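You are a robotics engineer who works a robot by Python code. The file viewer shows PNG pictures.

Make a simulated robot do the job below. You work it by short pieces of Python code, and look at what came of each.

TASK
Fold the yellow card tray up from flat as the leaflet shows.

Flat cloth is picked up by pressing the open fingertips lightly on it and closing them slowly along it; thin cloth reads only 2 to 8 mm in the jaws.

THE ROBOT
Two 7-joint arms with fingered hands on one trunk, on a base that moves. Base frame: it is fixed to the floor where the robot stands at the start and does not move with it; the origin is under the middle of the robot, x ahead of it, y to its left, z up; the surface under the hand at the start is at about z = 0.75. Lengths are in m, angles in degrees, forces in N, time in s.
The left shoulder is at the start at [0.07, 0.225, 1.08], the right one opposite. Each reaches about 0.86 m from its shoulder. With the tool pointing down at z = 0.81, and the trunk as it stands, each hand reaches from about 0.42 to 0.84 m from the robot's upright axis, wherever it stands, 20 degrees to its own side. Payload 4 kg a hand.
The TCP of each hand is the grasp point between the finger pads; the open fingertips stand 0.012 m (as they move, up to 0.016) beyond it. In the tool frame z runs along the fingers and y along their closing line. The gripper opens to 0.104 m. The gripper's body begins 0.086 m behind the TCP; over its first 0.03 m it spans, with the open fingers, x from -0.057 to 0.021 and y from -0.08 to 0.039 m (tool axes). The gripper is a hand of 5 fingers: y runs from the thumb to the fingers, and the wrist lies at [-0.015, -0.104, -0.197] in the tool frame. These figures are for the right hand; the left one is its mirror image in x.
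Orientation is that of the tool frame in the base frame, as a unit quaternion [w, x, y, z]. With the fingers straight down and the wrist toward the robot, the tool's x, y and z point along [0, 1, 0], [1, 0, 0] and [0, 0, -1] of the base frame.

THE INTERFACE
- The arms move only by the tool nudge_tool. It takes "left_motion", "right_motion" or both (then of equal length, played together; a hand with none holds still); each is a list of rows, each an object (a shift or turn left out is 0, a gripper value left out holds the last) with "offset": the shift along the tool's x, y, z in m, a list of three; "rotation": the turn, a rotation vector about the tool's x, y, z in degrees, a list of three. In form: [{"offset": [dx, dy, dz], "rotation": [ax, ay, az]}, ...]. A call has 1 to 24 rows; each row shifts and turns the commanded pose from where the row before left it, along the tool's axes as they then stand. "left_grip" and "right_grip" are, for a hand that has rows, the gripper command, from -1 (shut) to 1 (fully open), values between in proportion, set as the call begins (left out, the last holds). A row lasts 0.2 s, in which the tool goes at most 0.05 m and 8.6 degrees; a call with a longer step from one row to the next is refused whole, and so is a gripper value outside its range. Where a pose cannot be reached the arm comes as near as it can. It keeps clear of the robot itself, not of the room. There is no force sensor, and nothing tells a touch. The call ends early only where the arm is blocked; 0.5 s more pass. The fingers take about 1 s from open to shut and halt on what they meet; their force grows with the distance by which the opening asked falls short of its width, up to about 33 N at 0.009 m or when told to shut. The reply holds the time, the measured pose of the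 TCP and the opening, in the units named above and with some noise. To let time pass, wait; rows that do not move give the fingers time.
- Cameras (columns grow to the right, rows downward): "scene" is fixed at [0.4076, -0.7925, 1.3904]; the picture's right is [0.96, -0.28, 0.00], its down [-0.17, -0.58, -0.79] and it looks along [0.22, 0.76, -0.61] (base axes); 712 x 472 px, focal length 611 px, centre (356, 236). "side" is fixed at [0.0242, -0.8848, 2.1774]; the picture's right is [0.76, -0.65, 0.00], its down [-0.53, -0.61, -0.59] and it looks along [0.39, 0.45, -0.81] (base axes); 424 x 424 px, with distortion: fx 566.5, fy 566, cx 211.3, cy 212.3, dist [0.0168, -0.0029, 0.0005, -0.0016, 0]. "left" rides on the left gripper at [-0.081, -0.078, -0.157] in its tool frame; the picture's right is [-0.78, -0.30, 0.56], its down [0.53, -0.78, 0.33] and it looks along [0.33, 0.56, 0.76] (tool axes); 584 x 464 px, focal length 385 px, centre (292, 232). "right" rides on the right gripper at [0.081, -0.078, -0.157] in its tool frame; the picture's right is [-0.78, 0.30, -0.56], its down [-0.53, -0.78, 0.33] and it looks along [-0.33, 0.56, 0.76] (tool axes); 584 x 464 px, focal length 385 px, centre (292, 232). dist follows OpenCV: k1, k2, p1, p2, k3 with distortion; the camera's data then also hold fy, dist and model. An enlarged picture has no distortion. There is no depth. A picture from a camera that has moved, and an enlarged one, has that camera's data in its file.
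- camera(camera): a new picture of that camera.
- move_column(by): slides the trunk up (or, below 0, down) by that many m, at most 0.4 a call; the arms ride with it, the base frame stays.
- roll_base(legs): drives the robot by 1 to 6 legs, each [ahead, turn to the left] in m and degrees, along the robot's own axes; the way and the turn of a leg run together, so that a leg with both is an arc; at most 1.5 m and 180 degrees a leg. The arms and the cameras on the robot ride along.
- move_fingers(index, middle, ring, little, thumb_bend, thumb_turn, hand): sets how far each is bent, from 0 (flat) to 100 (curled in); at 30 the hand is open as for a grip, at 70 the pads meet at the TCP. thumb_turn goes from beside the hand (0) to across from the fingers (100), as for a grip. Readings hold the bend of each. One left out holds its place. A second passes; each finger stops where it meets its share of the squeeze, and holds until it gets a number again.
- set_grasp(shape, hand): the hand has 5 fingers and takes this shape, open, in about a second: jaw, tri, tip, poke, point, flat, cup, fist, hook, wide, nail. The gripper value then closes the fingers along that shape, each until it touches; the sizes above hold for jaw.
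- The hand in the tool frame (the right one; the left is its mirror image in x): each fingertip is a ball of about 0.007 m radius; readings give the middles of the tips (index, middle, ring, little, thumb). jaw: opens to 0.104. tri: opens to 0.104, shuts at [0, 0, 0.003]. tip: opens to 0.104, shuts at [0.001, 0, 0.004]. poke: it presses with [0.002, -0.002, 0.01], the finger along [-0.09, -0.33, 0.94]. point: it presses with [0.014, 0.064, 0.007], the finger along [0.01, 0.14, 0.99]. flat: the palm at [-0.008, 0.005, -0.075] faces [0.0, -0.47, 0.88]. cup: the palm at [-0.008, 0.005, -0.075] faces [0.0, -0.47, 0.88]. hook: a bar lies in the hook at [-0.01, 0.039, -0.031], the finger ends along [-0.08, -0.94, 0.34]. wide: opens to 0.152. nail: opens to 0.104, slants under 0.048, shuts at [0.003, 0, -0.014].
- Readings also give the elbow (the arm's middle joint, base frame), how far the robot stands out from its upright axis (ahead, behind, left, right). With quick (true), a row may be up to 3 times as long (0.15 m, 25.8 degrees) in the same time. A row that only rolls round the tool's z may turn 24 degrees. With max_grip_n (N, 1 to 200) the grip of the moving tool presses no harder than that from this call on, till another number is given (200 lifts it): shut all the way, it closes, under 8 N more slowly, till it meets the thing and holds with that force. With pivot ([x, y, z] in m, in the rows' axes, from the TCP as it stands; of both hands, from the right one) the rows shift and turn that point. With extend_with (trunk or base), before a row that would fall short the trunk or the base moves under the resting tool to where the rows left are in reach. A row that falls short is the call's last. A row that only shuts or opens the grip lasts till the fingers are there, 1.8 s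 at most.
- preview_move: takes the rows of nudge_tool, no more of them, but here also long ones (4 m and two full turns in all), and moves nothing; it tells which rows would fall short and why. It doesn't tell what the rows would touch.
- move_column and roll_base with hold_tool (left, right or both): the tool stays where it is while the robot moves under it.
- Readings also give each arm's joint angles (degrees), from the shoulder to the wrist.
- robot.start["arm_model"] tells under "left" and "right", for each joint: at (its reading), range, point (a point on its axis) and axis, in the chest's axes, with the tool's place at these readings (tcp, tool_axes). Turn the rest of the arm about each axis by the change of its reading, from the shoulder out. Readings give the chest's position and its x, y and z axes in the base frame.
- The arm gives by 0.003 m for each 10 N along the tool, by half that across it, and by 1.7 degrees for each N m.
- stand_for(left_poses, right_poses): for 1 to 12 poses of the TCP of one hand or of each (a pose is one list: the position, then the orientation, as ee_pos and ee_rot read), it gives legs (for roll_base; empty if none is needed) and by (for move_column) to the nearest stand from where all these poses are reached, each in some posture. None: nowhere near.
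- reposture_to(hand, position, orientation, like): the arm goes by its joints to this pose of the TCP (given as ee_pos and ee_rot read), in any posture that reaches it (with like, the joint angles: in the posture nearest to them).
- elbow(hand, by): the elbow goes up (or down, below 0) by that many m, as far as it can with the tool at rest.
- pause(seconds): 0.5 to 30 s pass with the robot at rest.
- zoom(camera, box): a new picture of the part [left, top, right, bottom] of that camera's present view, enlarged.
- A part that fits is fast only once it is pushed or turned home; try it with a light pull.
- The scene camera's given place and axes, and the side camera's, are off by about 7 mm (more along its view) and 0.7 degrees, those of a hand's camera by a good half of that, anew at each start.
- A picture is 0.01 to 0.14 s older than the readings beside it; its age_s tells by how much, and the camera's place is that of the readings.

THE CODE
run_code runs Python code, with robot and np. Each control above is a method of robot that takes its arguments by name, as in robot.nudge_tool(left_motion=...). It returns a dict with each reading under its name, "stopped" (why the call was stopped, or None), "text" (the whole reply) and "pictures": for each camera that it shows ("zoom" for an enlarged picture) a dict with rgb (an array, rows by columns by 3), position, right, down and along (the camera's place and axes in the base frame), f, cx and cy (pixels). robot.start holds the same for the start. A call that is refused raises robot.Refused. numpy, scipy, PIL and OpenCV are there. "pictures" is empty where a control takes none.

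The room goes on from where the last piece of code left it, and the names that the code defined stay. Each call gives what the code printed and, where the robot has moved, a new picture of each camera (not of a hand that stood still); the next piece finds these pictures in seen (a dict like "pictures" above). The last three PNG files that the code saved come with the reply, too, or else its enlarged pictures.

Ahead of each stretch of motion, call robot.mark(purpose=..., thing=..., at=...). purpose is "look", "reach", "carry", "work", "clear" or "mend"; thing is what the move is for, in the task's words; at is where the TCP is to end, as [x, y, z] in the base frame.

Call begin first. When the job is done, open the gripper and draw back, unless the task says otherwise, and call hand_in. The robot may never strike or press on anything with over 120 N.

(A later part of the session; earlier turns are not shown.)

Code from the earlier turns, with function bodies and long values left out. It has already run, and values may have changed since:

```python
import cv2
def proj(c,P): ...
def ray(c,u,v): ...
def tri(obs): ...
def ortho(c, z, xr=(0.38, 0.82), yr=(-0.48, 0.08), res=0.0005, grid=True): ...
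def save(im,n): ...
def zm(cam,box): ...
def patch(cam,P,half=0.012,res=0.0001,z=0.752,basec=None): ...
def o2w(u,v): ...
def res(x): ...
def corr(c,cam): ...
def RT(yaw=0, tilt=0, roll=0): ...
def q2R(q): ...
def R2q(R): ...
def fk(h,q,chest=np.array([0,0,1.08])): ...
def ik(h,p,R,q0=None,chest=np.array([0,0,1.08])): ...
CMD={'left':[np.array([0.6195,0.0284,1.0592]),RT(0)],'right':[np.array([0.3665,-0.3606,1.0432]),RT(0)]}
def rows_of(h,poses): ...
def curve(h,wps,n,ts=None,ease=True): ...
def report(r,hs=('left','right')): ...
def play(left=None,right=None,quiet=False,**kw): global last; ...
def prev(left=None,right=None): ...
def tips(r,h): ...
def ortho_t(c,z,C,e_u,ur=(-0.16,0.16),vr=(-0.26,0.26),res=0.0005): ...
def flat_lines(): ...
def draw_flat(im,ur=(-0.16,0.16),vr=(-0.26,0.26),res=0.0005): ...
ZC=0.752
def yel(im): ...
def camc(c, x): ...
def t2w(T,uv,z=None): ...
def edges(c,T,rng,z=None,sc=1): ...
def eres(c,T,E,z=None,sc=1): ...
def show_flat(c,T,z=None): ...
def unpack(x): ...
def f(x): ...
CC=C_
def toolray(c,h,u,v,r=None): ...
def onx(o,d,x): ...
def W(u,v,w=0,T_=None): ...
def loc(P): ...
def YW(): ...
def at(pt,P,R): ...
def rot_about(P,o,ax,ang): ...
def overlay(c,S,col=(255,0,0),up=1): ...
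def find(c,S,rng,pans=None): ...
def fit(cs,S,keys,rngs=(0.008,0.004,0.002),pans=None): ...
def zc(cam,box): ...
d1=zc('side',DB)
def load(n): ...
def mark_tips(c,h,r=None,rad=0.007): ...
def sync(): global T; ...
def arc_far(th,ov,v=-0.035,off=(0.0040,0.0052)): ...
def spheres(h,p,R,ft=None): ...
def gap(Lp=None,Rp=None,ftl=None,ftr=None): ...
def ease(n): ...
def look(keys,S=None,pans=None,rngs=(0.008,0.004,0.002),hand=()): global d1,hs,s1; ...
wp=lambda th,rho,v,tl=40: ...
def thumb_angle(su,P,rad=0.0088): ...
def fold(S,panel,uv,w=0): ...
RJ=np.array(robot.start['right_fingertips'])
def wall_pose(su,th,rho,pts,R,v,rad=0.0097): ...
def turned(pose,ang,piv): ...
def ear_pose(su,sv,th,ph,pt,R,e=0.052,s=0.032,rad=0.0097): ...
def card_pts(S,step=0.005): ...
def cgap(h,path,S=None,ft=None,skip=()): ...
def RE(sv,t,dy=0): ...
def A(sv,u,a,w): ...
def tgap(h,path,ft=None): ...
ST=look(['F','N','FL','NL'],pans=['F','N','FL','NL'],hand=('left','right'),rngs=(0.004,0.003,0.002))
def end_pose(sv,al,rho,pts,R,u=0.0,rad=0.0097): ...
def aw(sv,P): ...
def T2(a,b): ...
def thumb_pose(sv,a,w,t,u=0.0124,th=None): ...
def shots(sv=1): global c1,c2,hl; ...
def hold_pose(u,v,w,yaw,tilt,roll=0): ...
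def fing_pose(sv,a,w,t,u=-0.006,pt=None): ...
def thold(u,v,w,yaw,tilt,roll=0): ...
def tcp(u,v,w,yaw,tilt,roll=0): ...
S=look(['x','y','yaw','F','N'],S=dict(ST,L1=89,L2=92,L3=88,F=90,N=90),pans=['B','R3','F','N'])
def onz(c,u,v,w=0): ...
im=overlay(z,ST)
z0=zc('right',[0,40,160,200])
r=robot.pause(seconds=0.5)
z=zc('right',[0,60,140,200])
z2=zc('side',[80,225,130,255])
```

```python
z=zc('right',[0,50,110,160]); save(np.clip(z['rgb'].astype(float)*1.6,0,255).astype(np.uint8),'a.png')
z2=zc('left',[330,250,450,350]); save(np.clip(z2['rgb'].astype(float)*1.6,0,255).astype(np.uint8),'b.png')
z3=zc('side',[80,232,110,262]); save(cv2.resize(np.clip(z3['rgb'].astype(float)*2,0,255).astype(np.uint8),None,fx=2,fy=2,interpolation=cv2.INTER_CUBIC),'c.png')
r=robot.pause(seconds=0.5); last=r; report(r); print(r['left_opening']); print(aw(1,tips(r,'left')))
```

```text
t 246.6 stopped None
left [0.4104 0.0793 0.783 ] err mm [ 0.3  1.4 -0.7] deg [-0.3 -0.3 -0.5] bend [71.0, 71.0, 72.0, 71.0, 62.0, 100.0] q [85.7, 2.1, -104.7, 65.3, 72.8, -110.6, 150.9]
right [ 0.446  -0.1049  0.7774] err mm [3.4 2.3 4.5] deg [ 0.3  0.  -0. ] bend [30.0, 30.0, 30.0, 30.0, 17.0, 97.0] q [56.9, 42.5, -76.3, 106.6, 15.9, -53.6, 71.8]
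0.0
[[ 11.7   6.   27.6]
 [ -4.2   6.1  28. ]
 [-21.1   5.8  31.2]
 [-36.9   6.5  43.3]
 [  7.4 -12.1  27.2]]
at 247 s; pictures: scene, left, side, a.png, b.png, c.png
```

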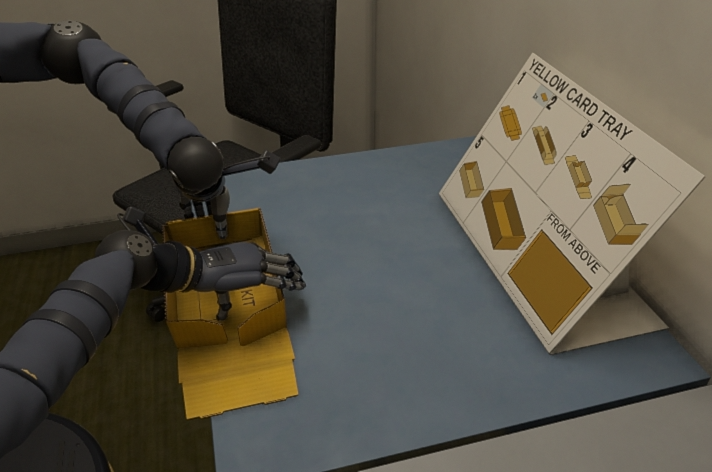

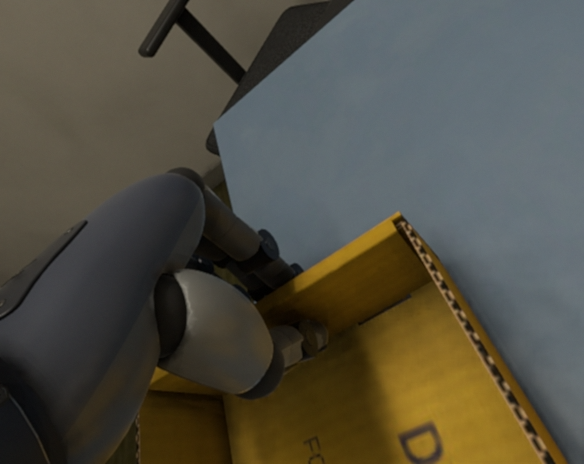

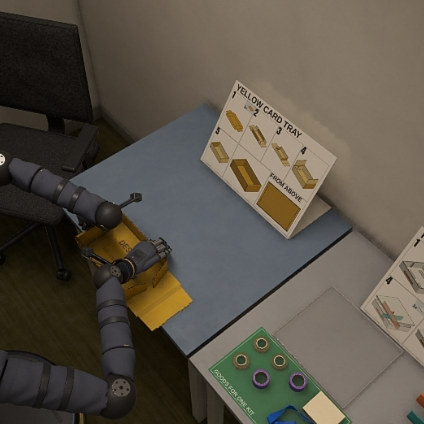

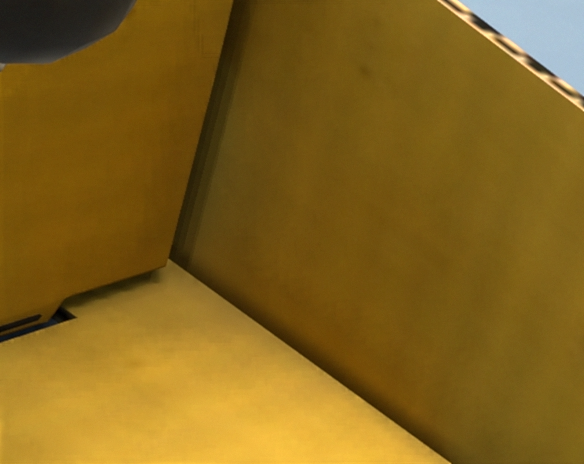

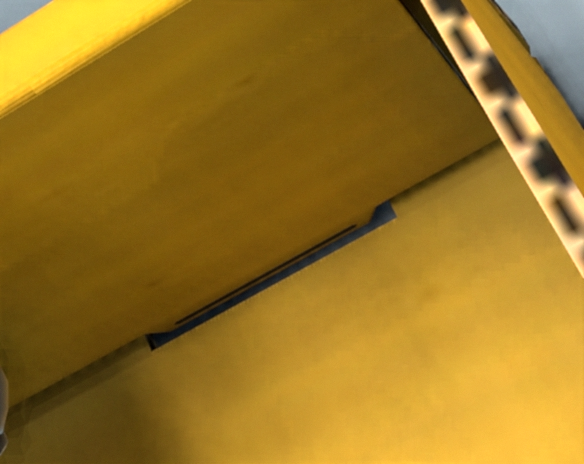

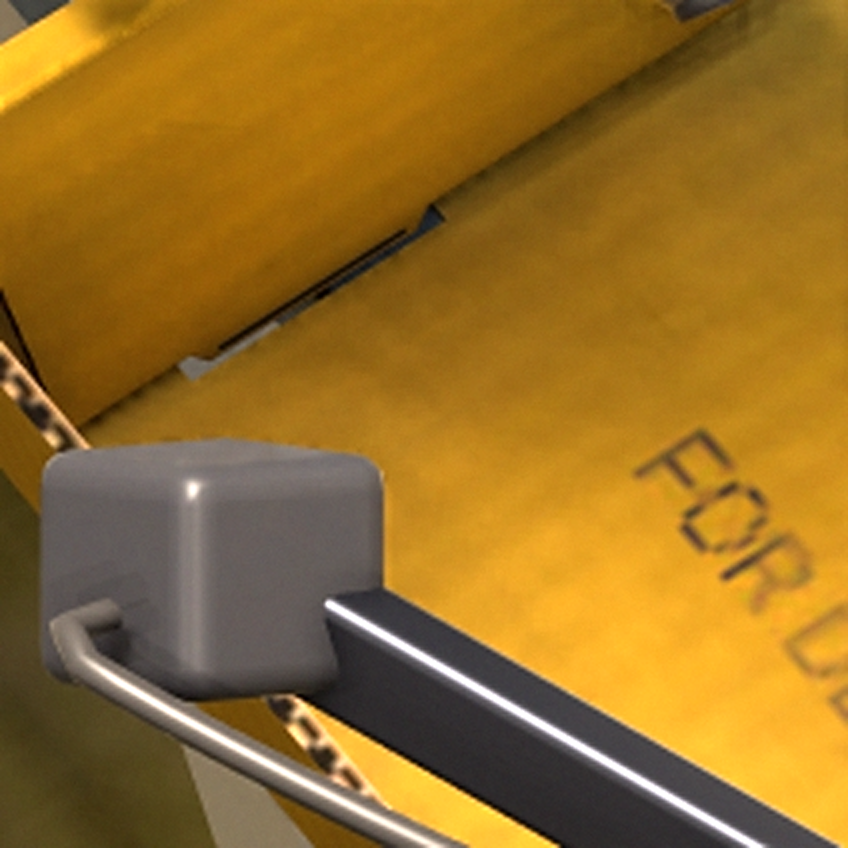

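```python
print([k for k in last.keys()]); print(last['text'][-400:])
za=zc('right',[0,110,40,142]); zb=zc('left',[390,280,430,312])
save(np.clip(za['rgb'].astype(float)*1.8,0,255).astype(np.uint8),'a.png'); save(np.clip(zb['rgb'].astype(float)*1.8,0,255).astype(np.uint8),'b.png')
```

```text
['stopped', 'text', 'time_s', 'left_ee_pos', 'left_ee_rot', 'left_opening', 'left_shape', 'left_bend', 'left_fingertips', 'left_joint angles', 'left_elbow', 'right_ee_pos', 'right_ee_rot', 'right_opening', 'right_shape', 'right_bend', 'right_fingertips', 'right_joint angles', 'right_elbow', 'trunk travel left (down, up)', 'robot x, y, heading', 'stands out', 'chest position', 'chest axes', 'pictures']
-0.0194], [-0.0002, -0.0618, 0.0005]]
right_joint angles: [56.9, 42.5, -76.3, 106.6, 15.9, -53.6, 71.8]
right_elbow: [0.1312, -0.4293, 0.9517]
trunk travel left (down, up): [-0.579, 0.361]
robot x, y, heading: [-0.1589, 0.0004, 0.1]
stands out: [0.675, 0.27, 0.308, 0.504]
chest position: [-0.1589, -0.0003, 1.0849]
chest axes: [[1.0, 0.0057, 0.0008], [-0.0057, 1.0, -0.0004], [-0.0008, 0.0004, 1.0]]
at 247 s; pictures: a.png, b.png
```

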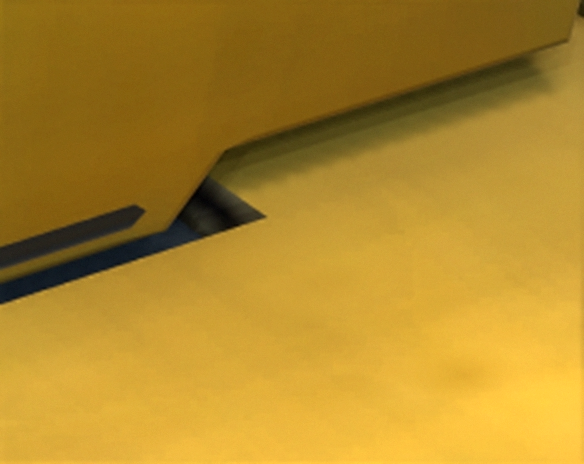

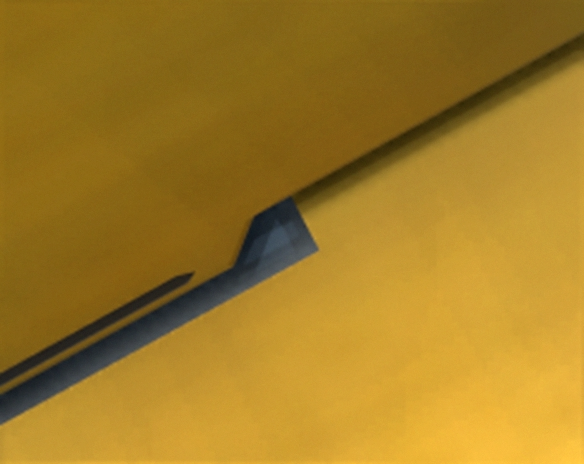

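```python
def reltri(cs,ref,pt,Pref):
    # shift each camera so that ref pixel hits Pref, then triangulate pt
    obs=[]
    for c,(u0,v0),(u,v) in zip(cs,ref,pt):
        q=proj(c,Pref); q=np.ravel(q); obs.append((c,u+q[0]-u0,v+q[1]-v0))
    return tri(obs)
Pref=W(0.0562,0.109,0)
for nm,pt in (('tip',[(168,229),(234,266)]),('shoulder',[(225,149),(254,215)]),('mark',[(145,210),(194,272)])):
    P,e=reltri([za,zb],[(266,216),(318,249)],pt,Pref); print(nm,aw(1,P),e)
```

```text
tip [[53.3 -7.9 -0.4]] [array([ 0.1, -0.1]), array([-0.7, -0.3])]
shoulder [[55.2 -7.9  2.5]] [array([-0.1, -0.3]), array([-0.5, -0.1])]
mark [[52.2 -7.9  0.8]] [array([0.4, 0.2]), array([-1. , -0.5])]
at 247 s; pictures: none, as the robot has not moved
```

```python
p,R=CMD['left']
P15=[(p+[0,0,-0.001],R),(p+[0,0,-0.004],R),(p+[0,0,-0.007],R)]
robot.mark(purpose='work',thing='left inner wall and tabs of the yellow card tray',at=[float(x) for x in P15[-1][0]])
r=play(left=P15,max_grip_n=12)
print(r['left_opening']); print(aw(1,tips(r,'left')))
def tabshots():
    global za,zb
    Pref=W(0.0562,0.109,0)
    out=[]
    for cam in('right','left'):
        c=camc(robot.camera(camera=cam)['pictures'][cam],CC[cam]); q=np.ravel(proj(c,Pref))
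        x0=int(np.clip(q[0]-22,0,584-44)); y0=int(np.clip(q[1]-18,0,464-35))
        out.append(zc(cam,[x0,y0,x0+44,y0+35]))
    za,zb=out
    save(np.hstack([np.clip(z['rgb'].astype(float)*1.8,0,255).astype(np.uint8) for z in out]),'a.png')
tabshots()
```

```text
t 247.7 stopped None
left [0.4097 0.0784 0.7818] err mm [-0.4  0.5  5.1] deg [-0.2 -0.3 -0.4] bend [71.0, 71.0, 72.0, 72.0, 62.0, 100.0] q [85.3, 1.8, -104.7, 64.4, 72.5, -110.6, 150.5]
right [ 0.4448 -0.1043  0.7777] err mm [2.2 2.9 4.8] deg [ 0.3  0.  -0. ] bend [30.0, 30.0, 30.0, 30.0, 17.0, 97.0] q [56.9, 42.4, -76.3, 106.5, 15.8, -53.6, 71.8]
0.0021
[[ 11.1   5.1  26.4]
 [ -5.9   6.3  26.6]
 [-21.8   4.8  30. ]
 [-37.6   5.5  42.1]
 [  6.8 -14.2  25.2]]
at 248 s; pictures: scene, side, a.png
```

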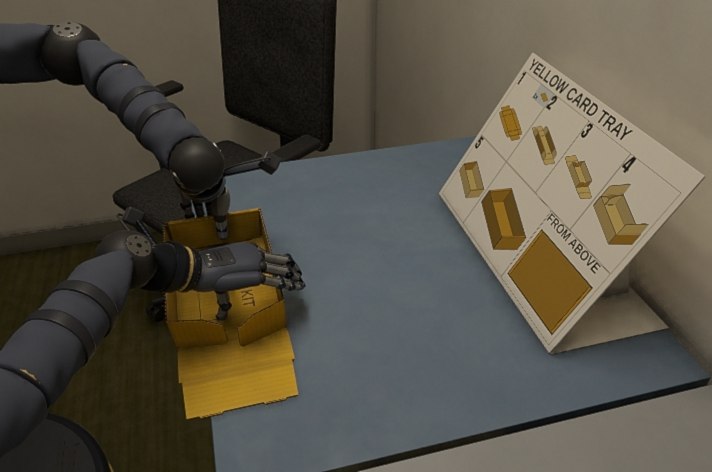

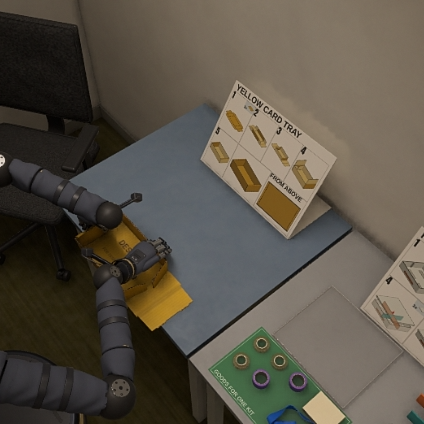

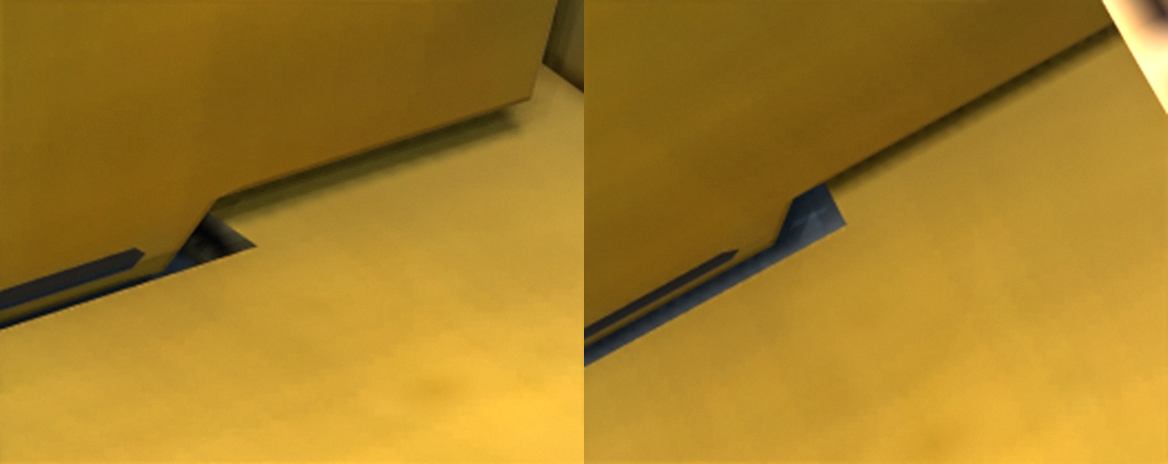

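```python
for nm,pt in (('tip',[(163,271),(776-584,245)]),('shoulder',[(217,197),(793-584,199)]),('mark',[(144,255),(739-584,250)])):
    P,e=reltri([za,zb],[(257,246),(846-584,224)],pt,Pref); print(nm,aw(1,P),e)
zt=zc('left',[365,195,425,243]); save(np.clip(zt['rgb'].astype(float)*1.3,0,255).astype(np.uint8),'b.png')
zs=zc('scene',[158,212,194,236]); save(np.clip(zs['rgb'].astype(float)*1.5,0,255).astype(np.uint8),'c.png')
zs2=zc('scene',[238,202,274,226]); save(np.clip(zs2['rgb'].astype(float)*1.5,0,255).astype(np.uint8),'a.png')
```

```text
tip [[53.3 -7.9 -1.1]] [array([1.3, 1.2]), array([-1.5, -1.2])]
shoulder [[55.2 -7.9  1.9]] [array([0.5, 0.6]), array([-0.9, -0.6])]
mark [[52.2 -7.9  0.1]] [array([0.4, 0.5]), array([-0.7, -0.5])]
at 248 s; pictures: b.png, c.png, a.png
```

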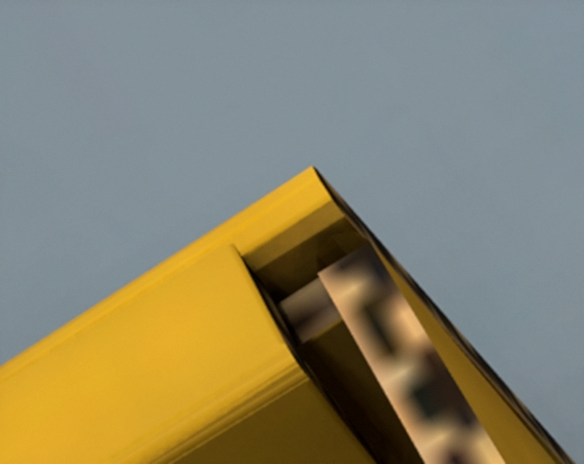

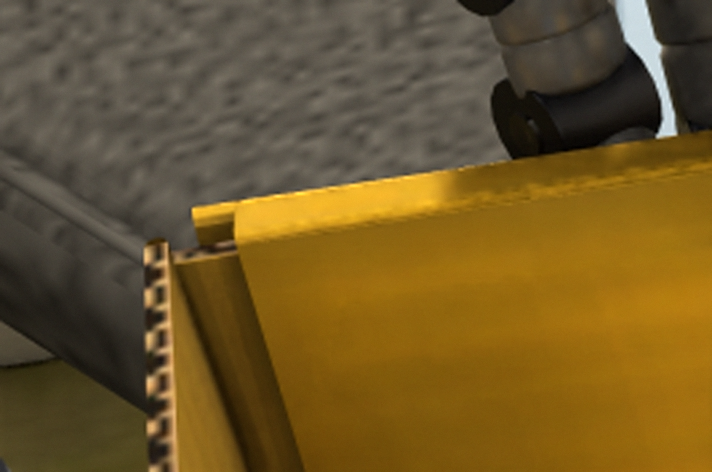

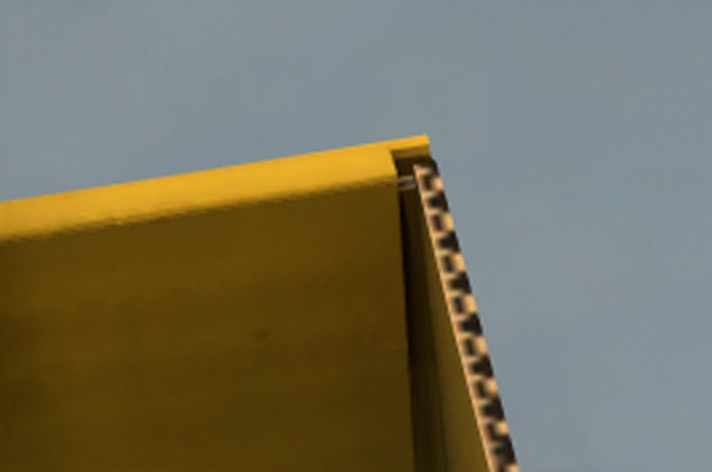

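```python
p,R=CMD['left']
P16=[(p+[0,0,-0.002],R),(p+[0,0,-0.006],R)]
robot.mark(purpose='work',thing='left inner wall and tabs of the yellow card tray',at=[float(x) for x in P16[-1][0]])
r=play(left=P16,max_grip_n=22)
print(r['left_opening']); print(aw(1,tips(r,'left')))
tabshots()
```

```text
t 248.7 stopped None
left [0.4115 0.0793 0.7812] err mm [ 1.4  1.4 10.5] deg [-0.2 -0.4 -0.4] bend [71.0, 72.0, 71.0, 72.0, 63.0, 100.0] q [85.1, 1.8, -104.6, 64.1, 72.3, -110.5, 150.3]
right [ 0.4447 -0.103   0.778 ] err mm [2.1 4.2 5.1] deg [-0.  -0.   0.1] bend [30.0, 30.0, 30.0, 30.0, 18.0, 97.0] q [57.0, 42.4, -76.5, 106.4, 16.2, -53.6, 71.5]
0.0001
[[ 12.9   6.   25.8]
 [ -3.7   5.8  26.1]
 [-20.    5.7  29.4]
 [-35.9   6.5  41.4]
 [  7.6 -12.2  25.6]]
at 249 s; pictures: scene, side, a.png
```

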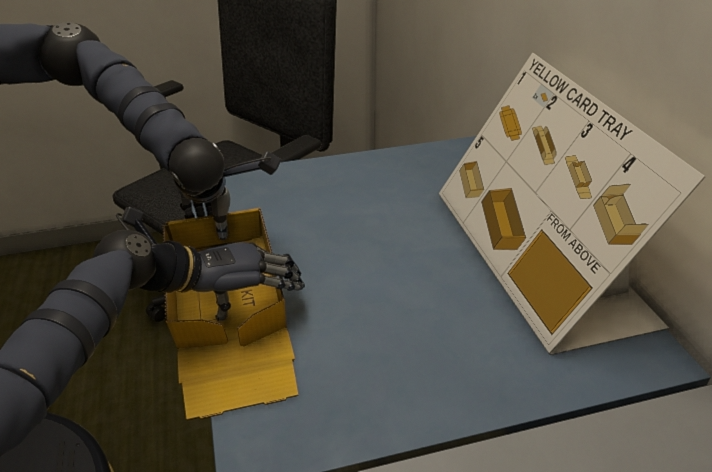

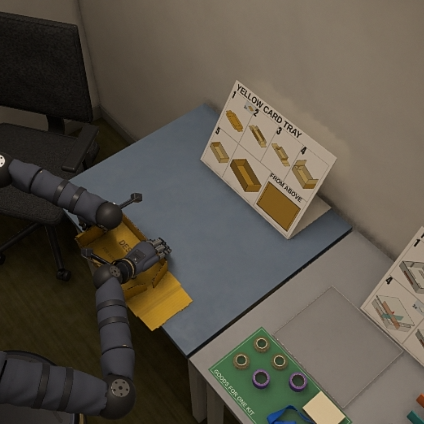

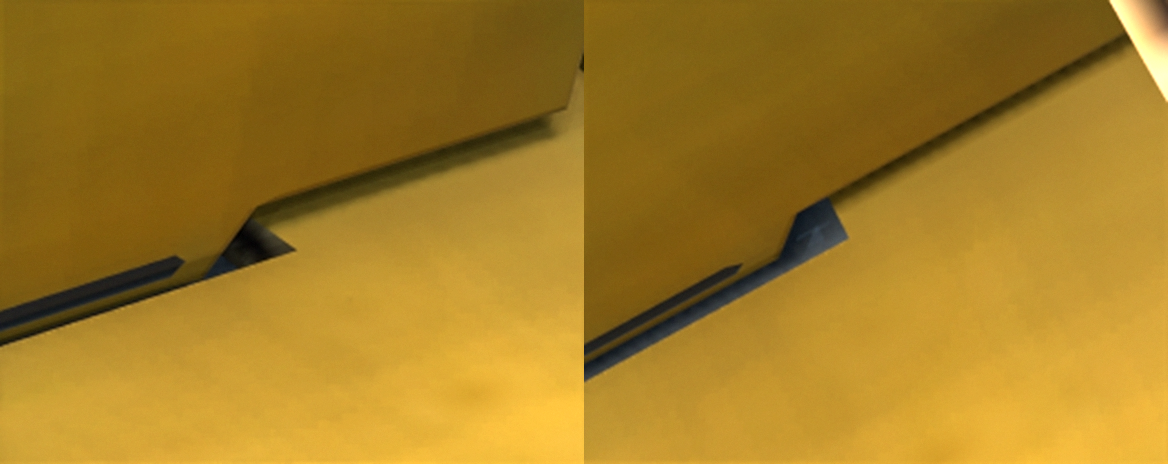

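```python
p,R=CMD['left']
P17=[(p+[0,0,0.004],R),(p+[0,0,0.009],R),(p+[0,0,0.012],R)]
robot.mark(purpose='clear',thing='left inner wall of the yellow card tray',at=[float(x) for x in P17[-1][0]])
r=play(left=P17,left_grip=-0.35,max_grip_n=200)
print(r['left_opening']); print(aw(1,tips(r,'left')))
tabshots()
z3=zc('side',[70,205,140,275]); save(cv2.resize(np.clip(z3['rgb'].astype(float)*1.6,0,255).astype(np.uint8),None,fx=2,fy=2,interpolation=cv2.INTER_CUBIC),'c.png')
```

```text
t 250.3 stopped None
left [0.41   0.0781 0.7821] err mm [-0.1  0.2 -0.6] deg [-0.1  0.  -0. ] bend [57.0, 57.0, 57.0, 57.0, 57.0, 100.0] q [85.3, 1.9, -104.3, 64.6, 72.6, -111.2, 150.8]
right [ 0.4461 -0.1046  0.7781] err mm [3.5 2.6 5.2] deg [0.1 0.3 0.2] bend [30.0, 30.0, 30.0, 30.0, 15.0, 97.0] q [57.2, 42.5, -76.4, 106.6, 16.5, -53.7, 71.4]
0.0326
[[ 11.5  27.8  28.7]
 [ -5.3  28.   27.2]
 [-23.   27.8  31.2]
 [-37.9  29.1  44.3]
 [  6.  -21.7  26.1]]
at 250 s; pictures: scene, left, side, a.png, c.png
```

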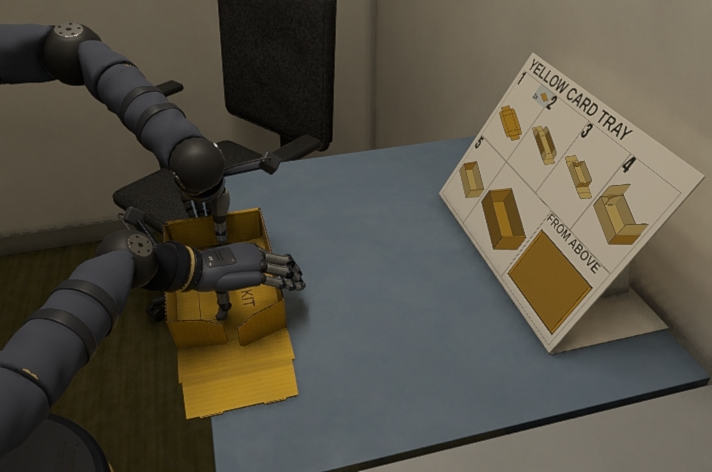

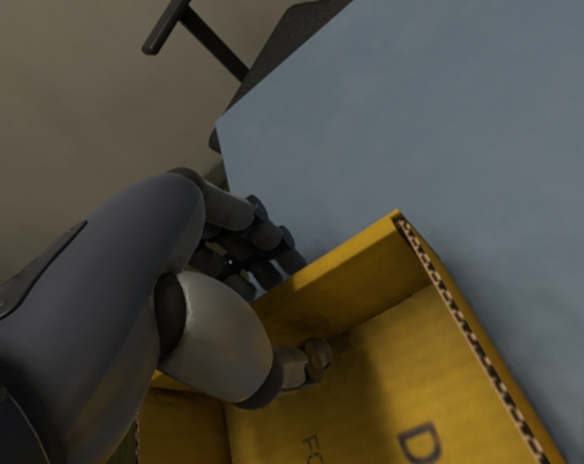

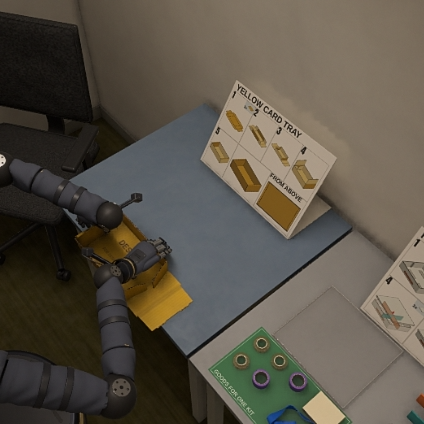

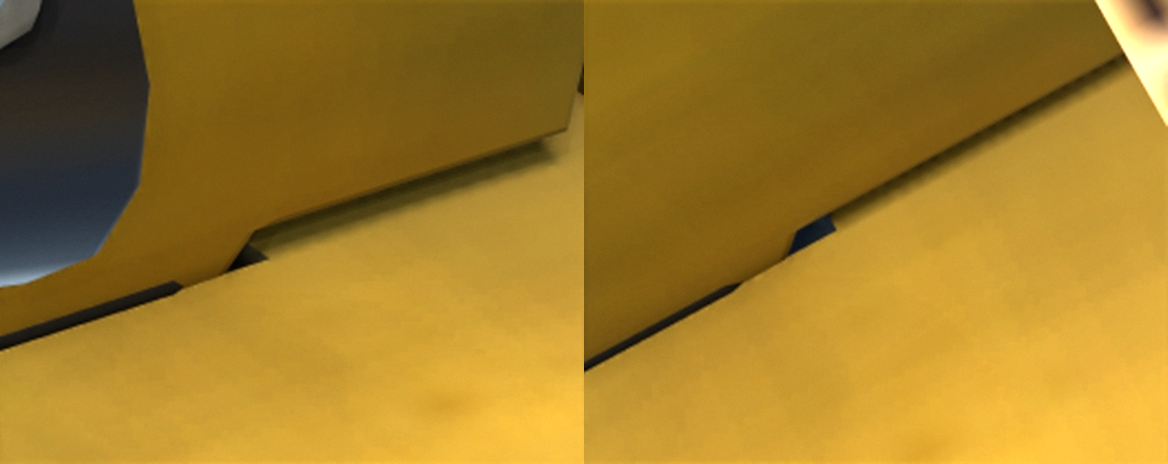

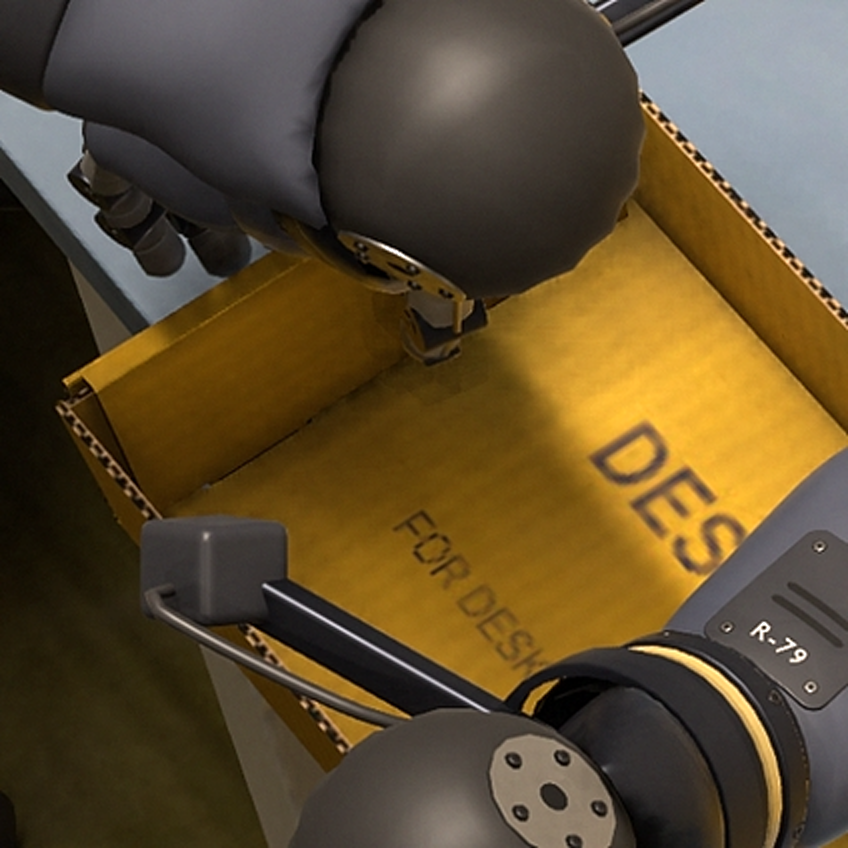

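```python
S=look(['x','y','yaw','F','N'],S=dict(ST,L1=88,L2=92,L3=88),pans=['B','R3','F','N']); ST.update(S); sync()
FTR=np.array([[0.006,0.0273,0.0042],[-0.0119,0.0281,0.0039],[-0.0276,0.0288,0.0001],[-0.0433,0.0466,-0.0132],[-0.0013,-0.0731,-0.004]])
def rpose(u,a,w,t,pt=None,dy=0): return at(FTR[0] if pt is None else pt,A(-1,u/1000,a/1000,w/1000),RE(-1,t,dy))
for v in (-0.22,-0.26): print('edge u',loc([0.3635+0.024*W(0,v)[1],W(0,v)[1],ZC]))
print(loc(CMD['right'][0]))
END=rpose(-62,143,-18,72)
wps=[tcp(41,-63,55,10,18,6),tcp(35,-80,98,-8,8,6),tcp(5,-150,112,-42,-18,3),rpose(-52,135,60,55,dy=14),rpose(-62,146,12,69,dy=2),END]
PR=curve('right',wps,21)
for p,R in PR:
    q=loc(p+np.array(RJ)@R.T); print(q[0],q[4])
print(cgap('right',PR[:10],ST,RJ),'|',cgap('right',PR[8:],ST,FTR)); print(tgap('right',PR,FTR)); print(gap(None,PR,None,RJ)); prev(right=PR)
```

```text
{'x': 0.4028, 'y': -0.0436, 'yaw': -1.2, 'F': 90.9, 'N': 86.2} n 99 med 0.13
edge u [[ -40.9 -220.9    0. ]]
edge u [[ -41.1 -260.9    0. ]]
[[ 41.1 -62.7  20.9]]
[ 95.7 -47.9  59. ] [-14.1 -70.9  22.9]
[ 96.5 -50.9  75.6] [-15.  -69.1  42. ]
[ 96.8 -58.1  88.1] [-17.1 -67.8  59.7]
[ 95.9 -69.   98.3] [-19.8 -68.5  75.8]
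[ 93.6 -82.2 103.3] [-22.6 -70.3  87.6]
[ 89.9 -97.1 103.1] [-25.4 -73.7  96.6]
[  83.9 -115.1  101.8] [-28.5 -80.  105.5]
[  75.4 -135.7   99.6] [-31.7 -88.9 114. ]
[  64.7 -157.3   96.2] [-34.7 -99.4 121.6]
[  52.  -178.5   91.8] [ -37.3 -110.7  127.8]
[  37.4 -197.4   85.2] [ -41.9 -124.7  133.3]
[  19.4 -216.5   76.9] [ -49.  -141.7  136.9]
[   0.2 -234.5   67.5] [ -56.8 -159.7  138.4]
[ -18.1 -249.9   57.4] [ -63.6 -177.1  138.1]
[ -33.8 -261.9   47.2] [ -68.  -192.7  136.2]
[ -45.6 -269.7   37.2] [ -69.2 -205.4  133.1]
[ -52.5 -274.1   26. ] [ -69.5 -216.5  127.4]
[ -57.6 -276.9   10.4] [ -69.9 -226.3  116.1]
[ -60.8 -277.1   -6.9] [ -69.3 -233.   102.1]
[ -62.  -274.8  -25.1] [ -68.3 -236.    86. ]
[ -62.2 -271.4  -47.3] [ -67.6 -236.4   65.1]
8F 18F 27F 34F 38F 36F 36F 38F 48FR 59FR | 42FR 48FR 59FR 72NR 77R3 70R3 63R3 56R3 48R3 37R3 25R3 15R3 18R3
[18, 38, 56, 73, 86, 94, 95, 96, 95, 94, 91, 85, 79, 72, 65, 58, 49, 37, 23, 12, 11]
[ 34  21   8   0  -7  -9  -4   9  27  49  80 113 136 153 169 182 194 207 218 228 239]
every row is in reach
right fingertips at the last pose, as now bent (base frame): [[0.337, -0.312, 0.706], [0.32, -0.311, 0.704], [0.302, -0.314, 0.704], [0.287, -0.332, 0.713], [0.331, -0.278, 0.82]]
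at 250 s; pictures: scene, side, 662_zoom.png, 663_zoom.png
```

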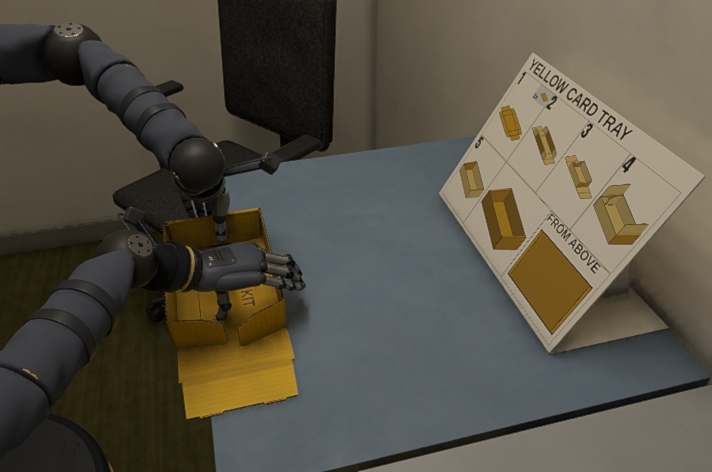

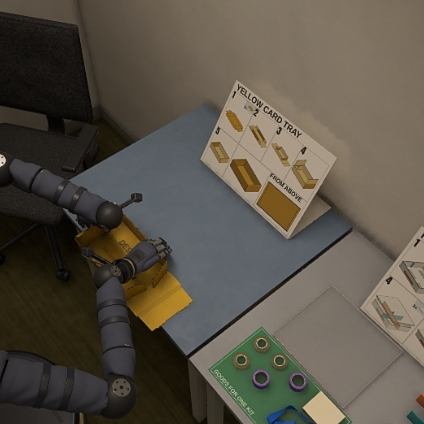

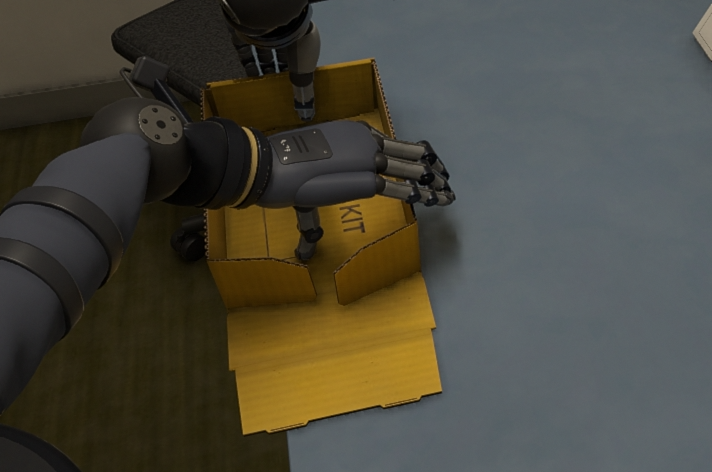

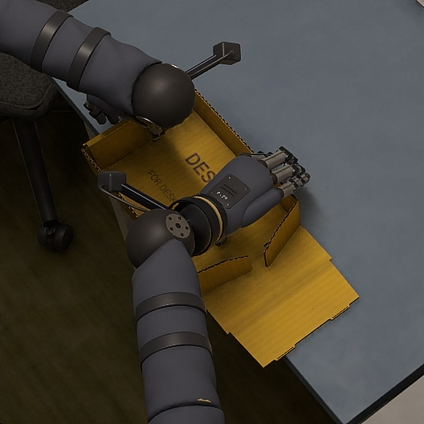

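```python
wps=[tcp(41,-66,58,12,19,7),tcp(36,-110,100,4,13,8),tcp(8,-185,108,-34,-16,5),rpose(-50,135,58,54,dy=18),rpose(-62,146,12,68,dy=3),END]
PR=curve('right',wps,22,ts=[0.07,0.18,0.45,0.78,0.925,1.0])
print(cgap('right',PR,ST,RJ)); print(cgap('right',PR,ST,FTR)); print(tgap('right',PR,FTR),tgap('right',PR,RJ)); print(gap(None,PR,None,RJ))
rw=rows_of('right',PR); print([round(float(np.linalg.norm(x['rotation'])),1) for x in rw]); print([round(float(np.linalg.norm(x['offset']))*1000) for x in rw])
s=spheres('right',*END,FTR); k=s[:,1]<-0.40; print(np.round(s[k][np.argmin(s[k,2]-s[k,3])],3))
prev(right=PR)
```

```text
4F 11F 21F 32NR 25NR 27NR 33NR 42NR 52NR 60NR 70NR 66R3 58R3 50R3 44R3 38R3 33R3 29R3 30R3 33R3 40R3 46R3
-7F -5F 5F 22F 22NR 29NR 38NR 49NR 59FR 69NR 79NR 80R3 73R3 66R3 60R3 53R3 43R3 31R3 22R3 15R3 14R3 18R3
[9, 24, 41, 63, 80, 89, 95, 94, 93, 91, 87, 81, 75, 67, 61, 53, 43, 31, 18, 11, 10, 11] [8, 23, 40, 61, 78, 86, 94, 93, 88, 83, 76, 67, 57, 47, 37, 28, 17, 10, 10, 10, 10, 11]
[ 40  35  28  26  32  31  32  39  52  68  97 127 156 167 177 186 198 211 221 228 234 239]
[0.4, 0.5, 1.5, 3.4, 3.8, 7.2, 8.6, 9.1, 9.5, 9.8, 9.4, 9.4, 9.3, 9.1, 8.7, 8.1, 6.8, 6.2, 5.5, 3.1, 1.9, 1.6]
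[13, 15, 17, 25, 26, 17, 17, 17, 16, 16, 16, 18, 19, 18, 15, 12, 13, 16, 14, 12, 11, 10]
[ 0.326 -0.401  0.832  0.022]
every row is in reach
right fingertips at the last pose, as now bent (base frame): [[0.336, -0.313, 0.706], [0.319, -0.312, 0.704], [0.302, -0.314, 0.704], [0.287, -0.332, 0.713], [0.331, -0.278, 0.82]]
at 250 s; pictures: scene, side
```

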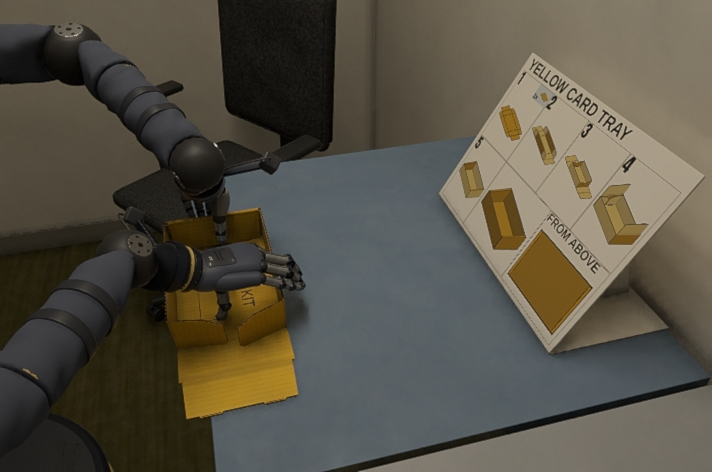

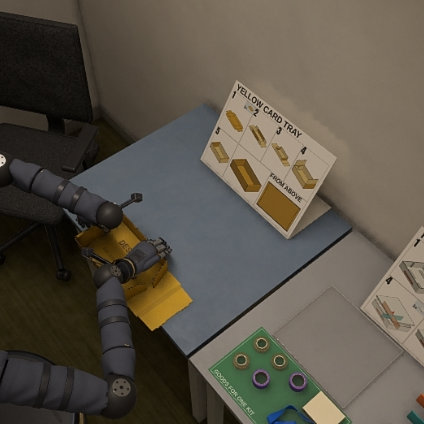

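```python
PRa=curve('right',[tcp(41,-66,58,12,19,7),tcp(36,-110,100,4,13,8)],6,ts=[0.42,1.0])
robot.mark(purpose='reach',thing='right end wall of the yellow card tray',at=[float(x) for x in END[0]])
r=play(right=PRa)
r=robot.move_fingers(hand='right',index=54,middle=54,ring=54,little=40,thumb_bend=12); last=r
print(r['right_bend'],np.round(r['right_fingertips'],4))
S=look(['x','y','yaw','F','N'],S=dict(ST,F=87),pans=['B','R3','F','N'])
Pref=W(0.0562,0.109,0); c=camc(robot.camera(camera='left')['pictures']['left'],CC['left']); q=np.ravel(proj(c,Pref)); x0=int(q[0]-22); y0=int(q[1]-18)
zb=zc('left',[x0,y0,x0+44,y0+35]); save(np.clip(zb['rgb'].astype(float)*1.8,0,255).astype(np.uint8),'a.png')
save(cv2.resize(d1['rgb'],None,fx=2,fy=2,interpolation=cv2.INTER_CUBIC),'b.png')
```

```text
t 252.6 stopped None
left [0.4103 0.0782 0.7813] err mm [ 0.2  0.3 -1.4] deg [-0.1  0.  -0. ] bend [57.0, 57.0, 57.0, 57.0, 57.0, 100.0] q [85.3, 1.9, -104.2, 64.6, 72.6, -111.2, 150.7]
right [ 0.437 -0.153  0.852] err mm [ 0.5  1.4 -0. ] deg [-0.2  0.   0.1] bend [30.0, 30.0, 30.0, 30.0, 15.0, 97.0] q [65.6, 48.7, -71.8, 113.0, 33.4, -65.7, 69.4]
[38.0, 54.0, 54.0, 40.0, 14.0, 97.0] [[ 0.0067  0.043   0.007 ]
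 [-0.0111  0.0278  0.0041]
 [-0.0285  0.0276 -0.0002]
 [-0.0417  0.0488 -0.015 ]
 [-0.0015 -0.0729 -0.0038]]
{'x': 0.4016, 'y': -0.0439, 'yaw': -1.5, 'F': 91.0, 'N': 86.4} n 101 med 0.1
at 254 s; pictures: scene, right, side, a.png, b.png
```

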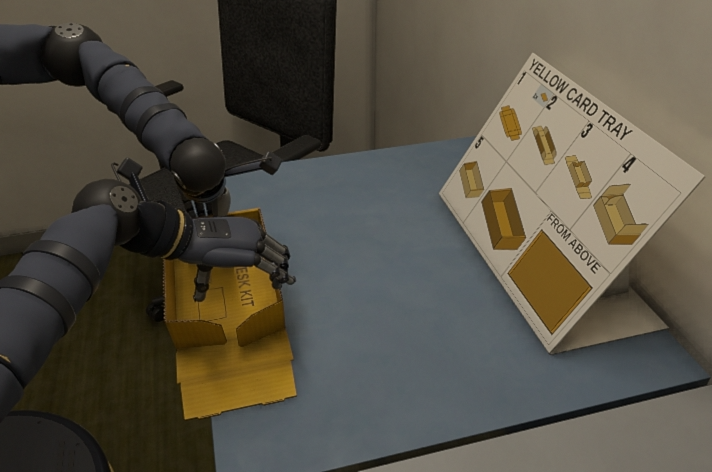

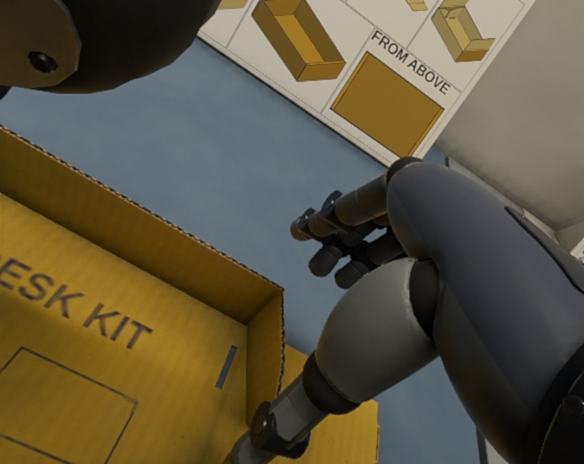

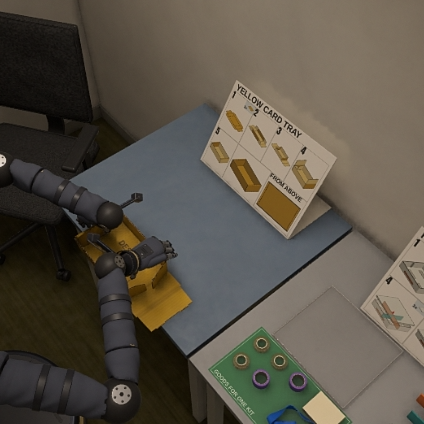

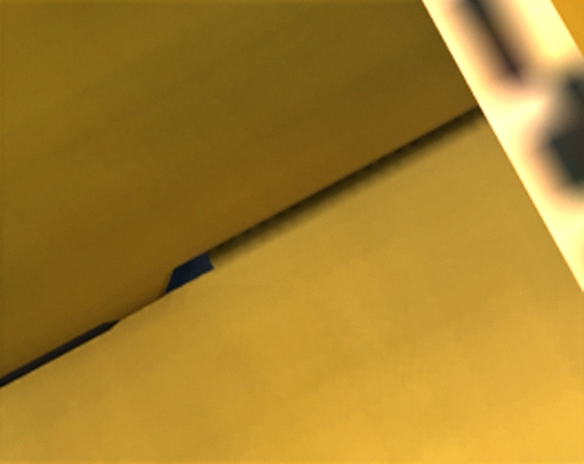

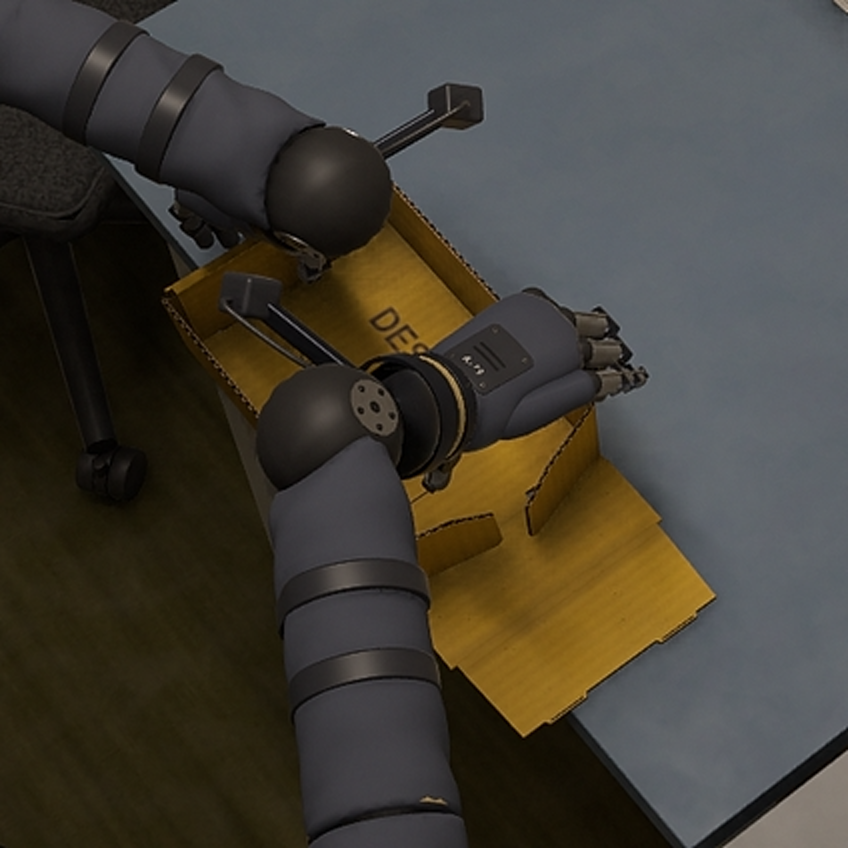

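```python
ST.update(S); sync()
LJ=np.array(RJ)*[-1,1,1]; LMm=LJ[1]
def lhold(u,v,w,yaw,tilt,roll=0): return at(LMm,W(u/1000,v/1000,w/1000),RT(YW()+yaw,tilt,roll))
FTR2=FTR.copy(); FTR2[:3,1]=0.011; FTR2[4]=[0,-0.012,0.004]
Rt=[rpose(12,11,40,10,pt=FTR[1]),rpose(-6,11,30,-3,pt=FTR[1]),rpose(-6,10,22,-4,pt=FTR2[1])]
for u,v,yaw,tilt,roll in [(-6,62,-15,-21,-5),(0,62,-15,-25,-10),(0,55,-25,-28,-10),(0,62,-25,-28,-12),(0,55,-35,-30,-10),(0,62,-5,-24,-14),(0,62,0,-24,-18)]:
    ps=lhold(u,v,7.5,yaw,tilt,roll); q=loc(ps[0]+LJ@ps[1].T)
    print((u,v,yaw,tilt,roll),gap([ps],Rt,LJ,FTR2),q[[0,2,3,4]].tolist(),cgap('left',[ps],ST,LJ))
```

```text
(-6, 62, -15, -21, -5) [51 18 19] [[-10.3, 46.7, 9.3], [0.5, 79.1, 9.2], [9.3, 93.0, 26.1], [-113.5, 83.8, 52.2]] 9L3
(0, 62, -15, -25, -10) [34 -5  0] [[-4.2, 46.9, 10.7], [6.8, 79.1, 7.4], [17.1, 93.9, 22.6], [-103.0, 88.0, 60.1]] 7L3
(0, 55, -25, -28, -10) [30 -9 -3] [[-6.7, 40.8, 10.7], [9.8, 70.6, 7.3], [23.3, 82.9, 22.1], [-93.9, 98.2, 65.5]] 6N
(0, 62, -25, -28, -12) [37 -7  1] [[-6.7, 47.9, 11.2], [9.8, 77.6, 6.7], [23.5, 90.4, 20.9], [-93.0, 107.0, 65.4]] 5N
(0, 55, -35, -30, -10) [33 -9 -1] [[-9.1, 42.2, 10.7], [12.4, 68.6, 7.2], [28.4, 78.0, 21.8], [-82.9, 113.2, 69.0]] 3N
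(0, 62, -5, -24, -14) [31 -9 -3] [[-1.5, 46.6, 11.8], [3.6, 80.0, 6.2], [11.0, 97.4, 20.2], [-106.5, 73.0, 58.2]] -4L3
(0, 62, 0, -24, -18) [35 -8  0] [[-0.2, 46.9, 12.8], [2.1, 80.1, 4.9], [7.9, 99.1, 17.7], [-107.1, 67.3, 58.0]] -9L3
at 254 s; pictures: none, as the robot has not moved
```

```python
END=rpose(-62,143,-18,72)
wps=[tcp(8,-185,108,-34,-16,5),rpose(-50,135,58,54,dy=18),rpose(-62,146,12,68,dy=3),END]
PR=curve('right',wps,20,ts=[0.33,0.72,0.905,1.0])
rw=rows_of('right',PR); print([round(float(np.linalg.norm(x['rotation'])),1) for x in rw])
FL57=np.array(last['left_fingertips']); print(FL57)
pt=FL57[:2].mean(0)
def lp(u,a,w,t): return at(pt,A(1,u/1000,a/1000,w/1000),RE(1,t))
PL=[tuple(CMD['left'])]*4+curve('left',[lp(2,27,55,-2),lp(2,18,78,0),lp(2,-1,80,0),lp(2,-5,72,0)],11,ts=[0.28,0.55,0.8,1.0])+[lp(2,-5,67,0),lp(2,-5,63,0),lp(2,-5,60,0)]
print(cgap('left',PL,ST,FL57)); print(gap(PL,PR,FL57,FTR)); print(tgap('right',PR,last['right_fingertips']),cgap('right',PR,ST,last['right_fingertips']))
for p,R in PL[4:]:
    q=aw(1,p+FL57@R.T); print(q[1],q[4])
prev(left=PL+[PL[-1]]*(len(PR)-len(PL)),right=PR)
```

```text
[3.5, 4.4, 5.3, 6.2, 6.9, 7.6, 8.1, 8.2, 8.6, 8.8, 8.8, 8.6, 8.4, 7.0, 6.1, 5.6, 5.0, 2.2, 1.7, 1.4]
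[[-0.006   0.0241  0.003 ]
 [ 0.0108  0.0242  0.0046]
 [ 0.0285  0.0242  0.0006]
 [ 0.0434  0.0264 -0.0124]
 [-0.0006 -0.0254  0.0023]]
5L3 5L3 5L3 5L3 5L3 5L3 6L3 8L3 15L1 15L1 12L1 13L1 11L3 7L3 4L3 -1L3 -4L3 -7L3
[ 32  31  32  35  39  47  58  80 106 135 158 181 186 193 204 214 222 228 234 240]
[86, 91, 96, 96, 93, 90, 86, 82, 76, 69, 61, 52, 43, 35, 25, 17, 14, 12, 12, 13] 26NR 31NR 37NR 44NR 52NR 60NR 67NR 76NR 75R3 67R3 59R3 51R3 44R3 37R3 29R3 22R3 19R3 17R3 16R3 19R3
[-5.9 28.3 32.9] [  5.9 -21.2  32.1]
[-6.1 28.1 40. ] [  5.6 -21.5  39.6]
[-6.3 27.5 48.6] [  5.2 -22.1  48.7]
[-6.4 26.4 58.6] [  5.  -23.2  59.4]
[-6.4 22.9 70.8] [  5.  -26.7  72.4]
[-6.4 17.6 77.3] [  5.  -32.   79.6]
[-6.4  8.  78.7] [  5.  -41.6  81. ]
[-6.4 -0.3 79.2] [  5.  -49.9  81.5]
[-6.4 -3.1 77.8] [  5.  -52.7  80.1]
[-6.4 -4.6 74.3] [  5.  -54.2  76.6]
[-6.4 -5.  71.2] [  5.  -54.6  73.5]
[-6.4 -5.  66.2] [  5.  -54.6  68.5]
[-6.4 -5.  62.2] [  5.  -54.6  64.5]
[-6.4 -5.  59.2] [  5.  -54.6  61.5]
every row is in reach
left fingertips at the last pose, as now bent (base frame): [[0.415, 0.069, 0.811], [0.398, 0.069, 0.811], [0.381, 0.07, 0.815], [0.366, 0.072, 0.827], [0.408, 0.02, 0.812]]
right fingertips at the last pose, as now bent (base frame): [[0.334, -0.304, 0.719], [0.317, -0.302, 0.734], [0.3, -0.305, 0.735], [0.286, -0.325, 0.721], [0.327, -0.278, 0.833]]
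at 254 s; pictures: scene, side
```

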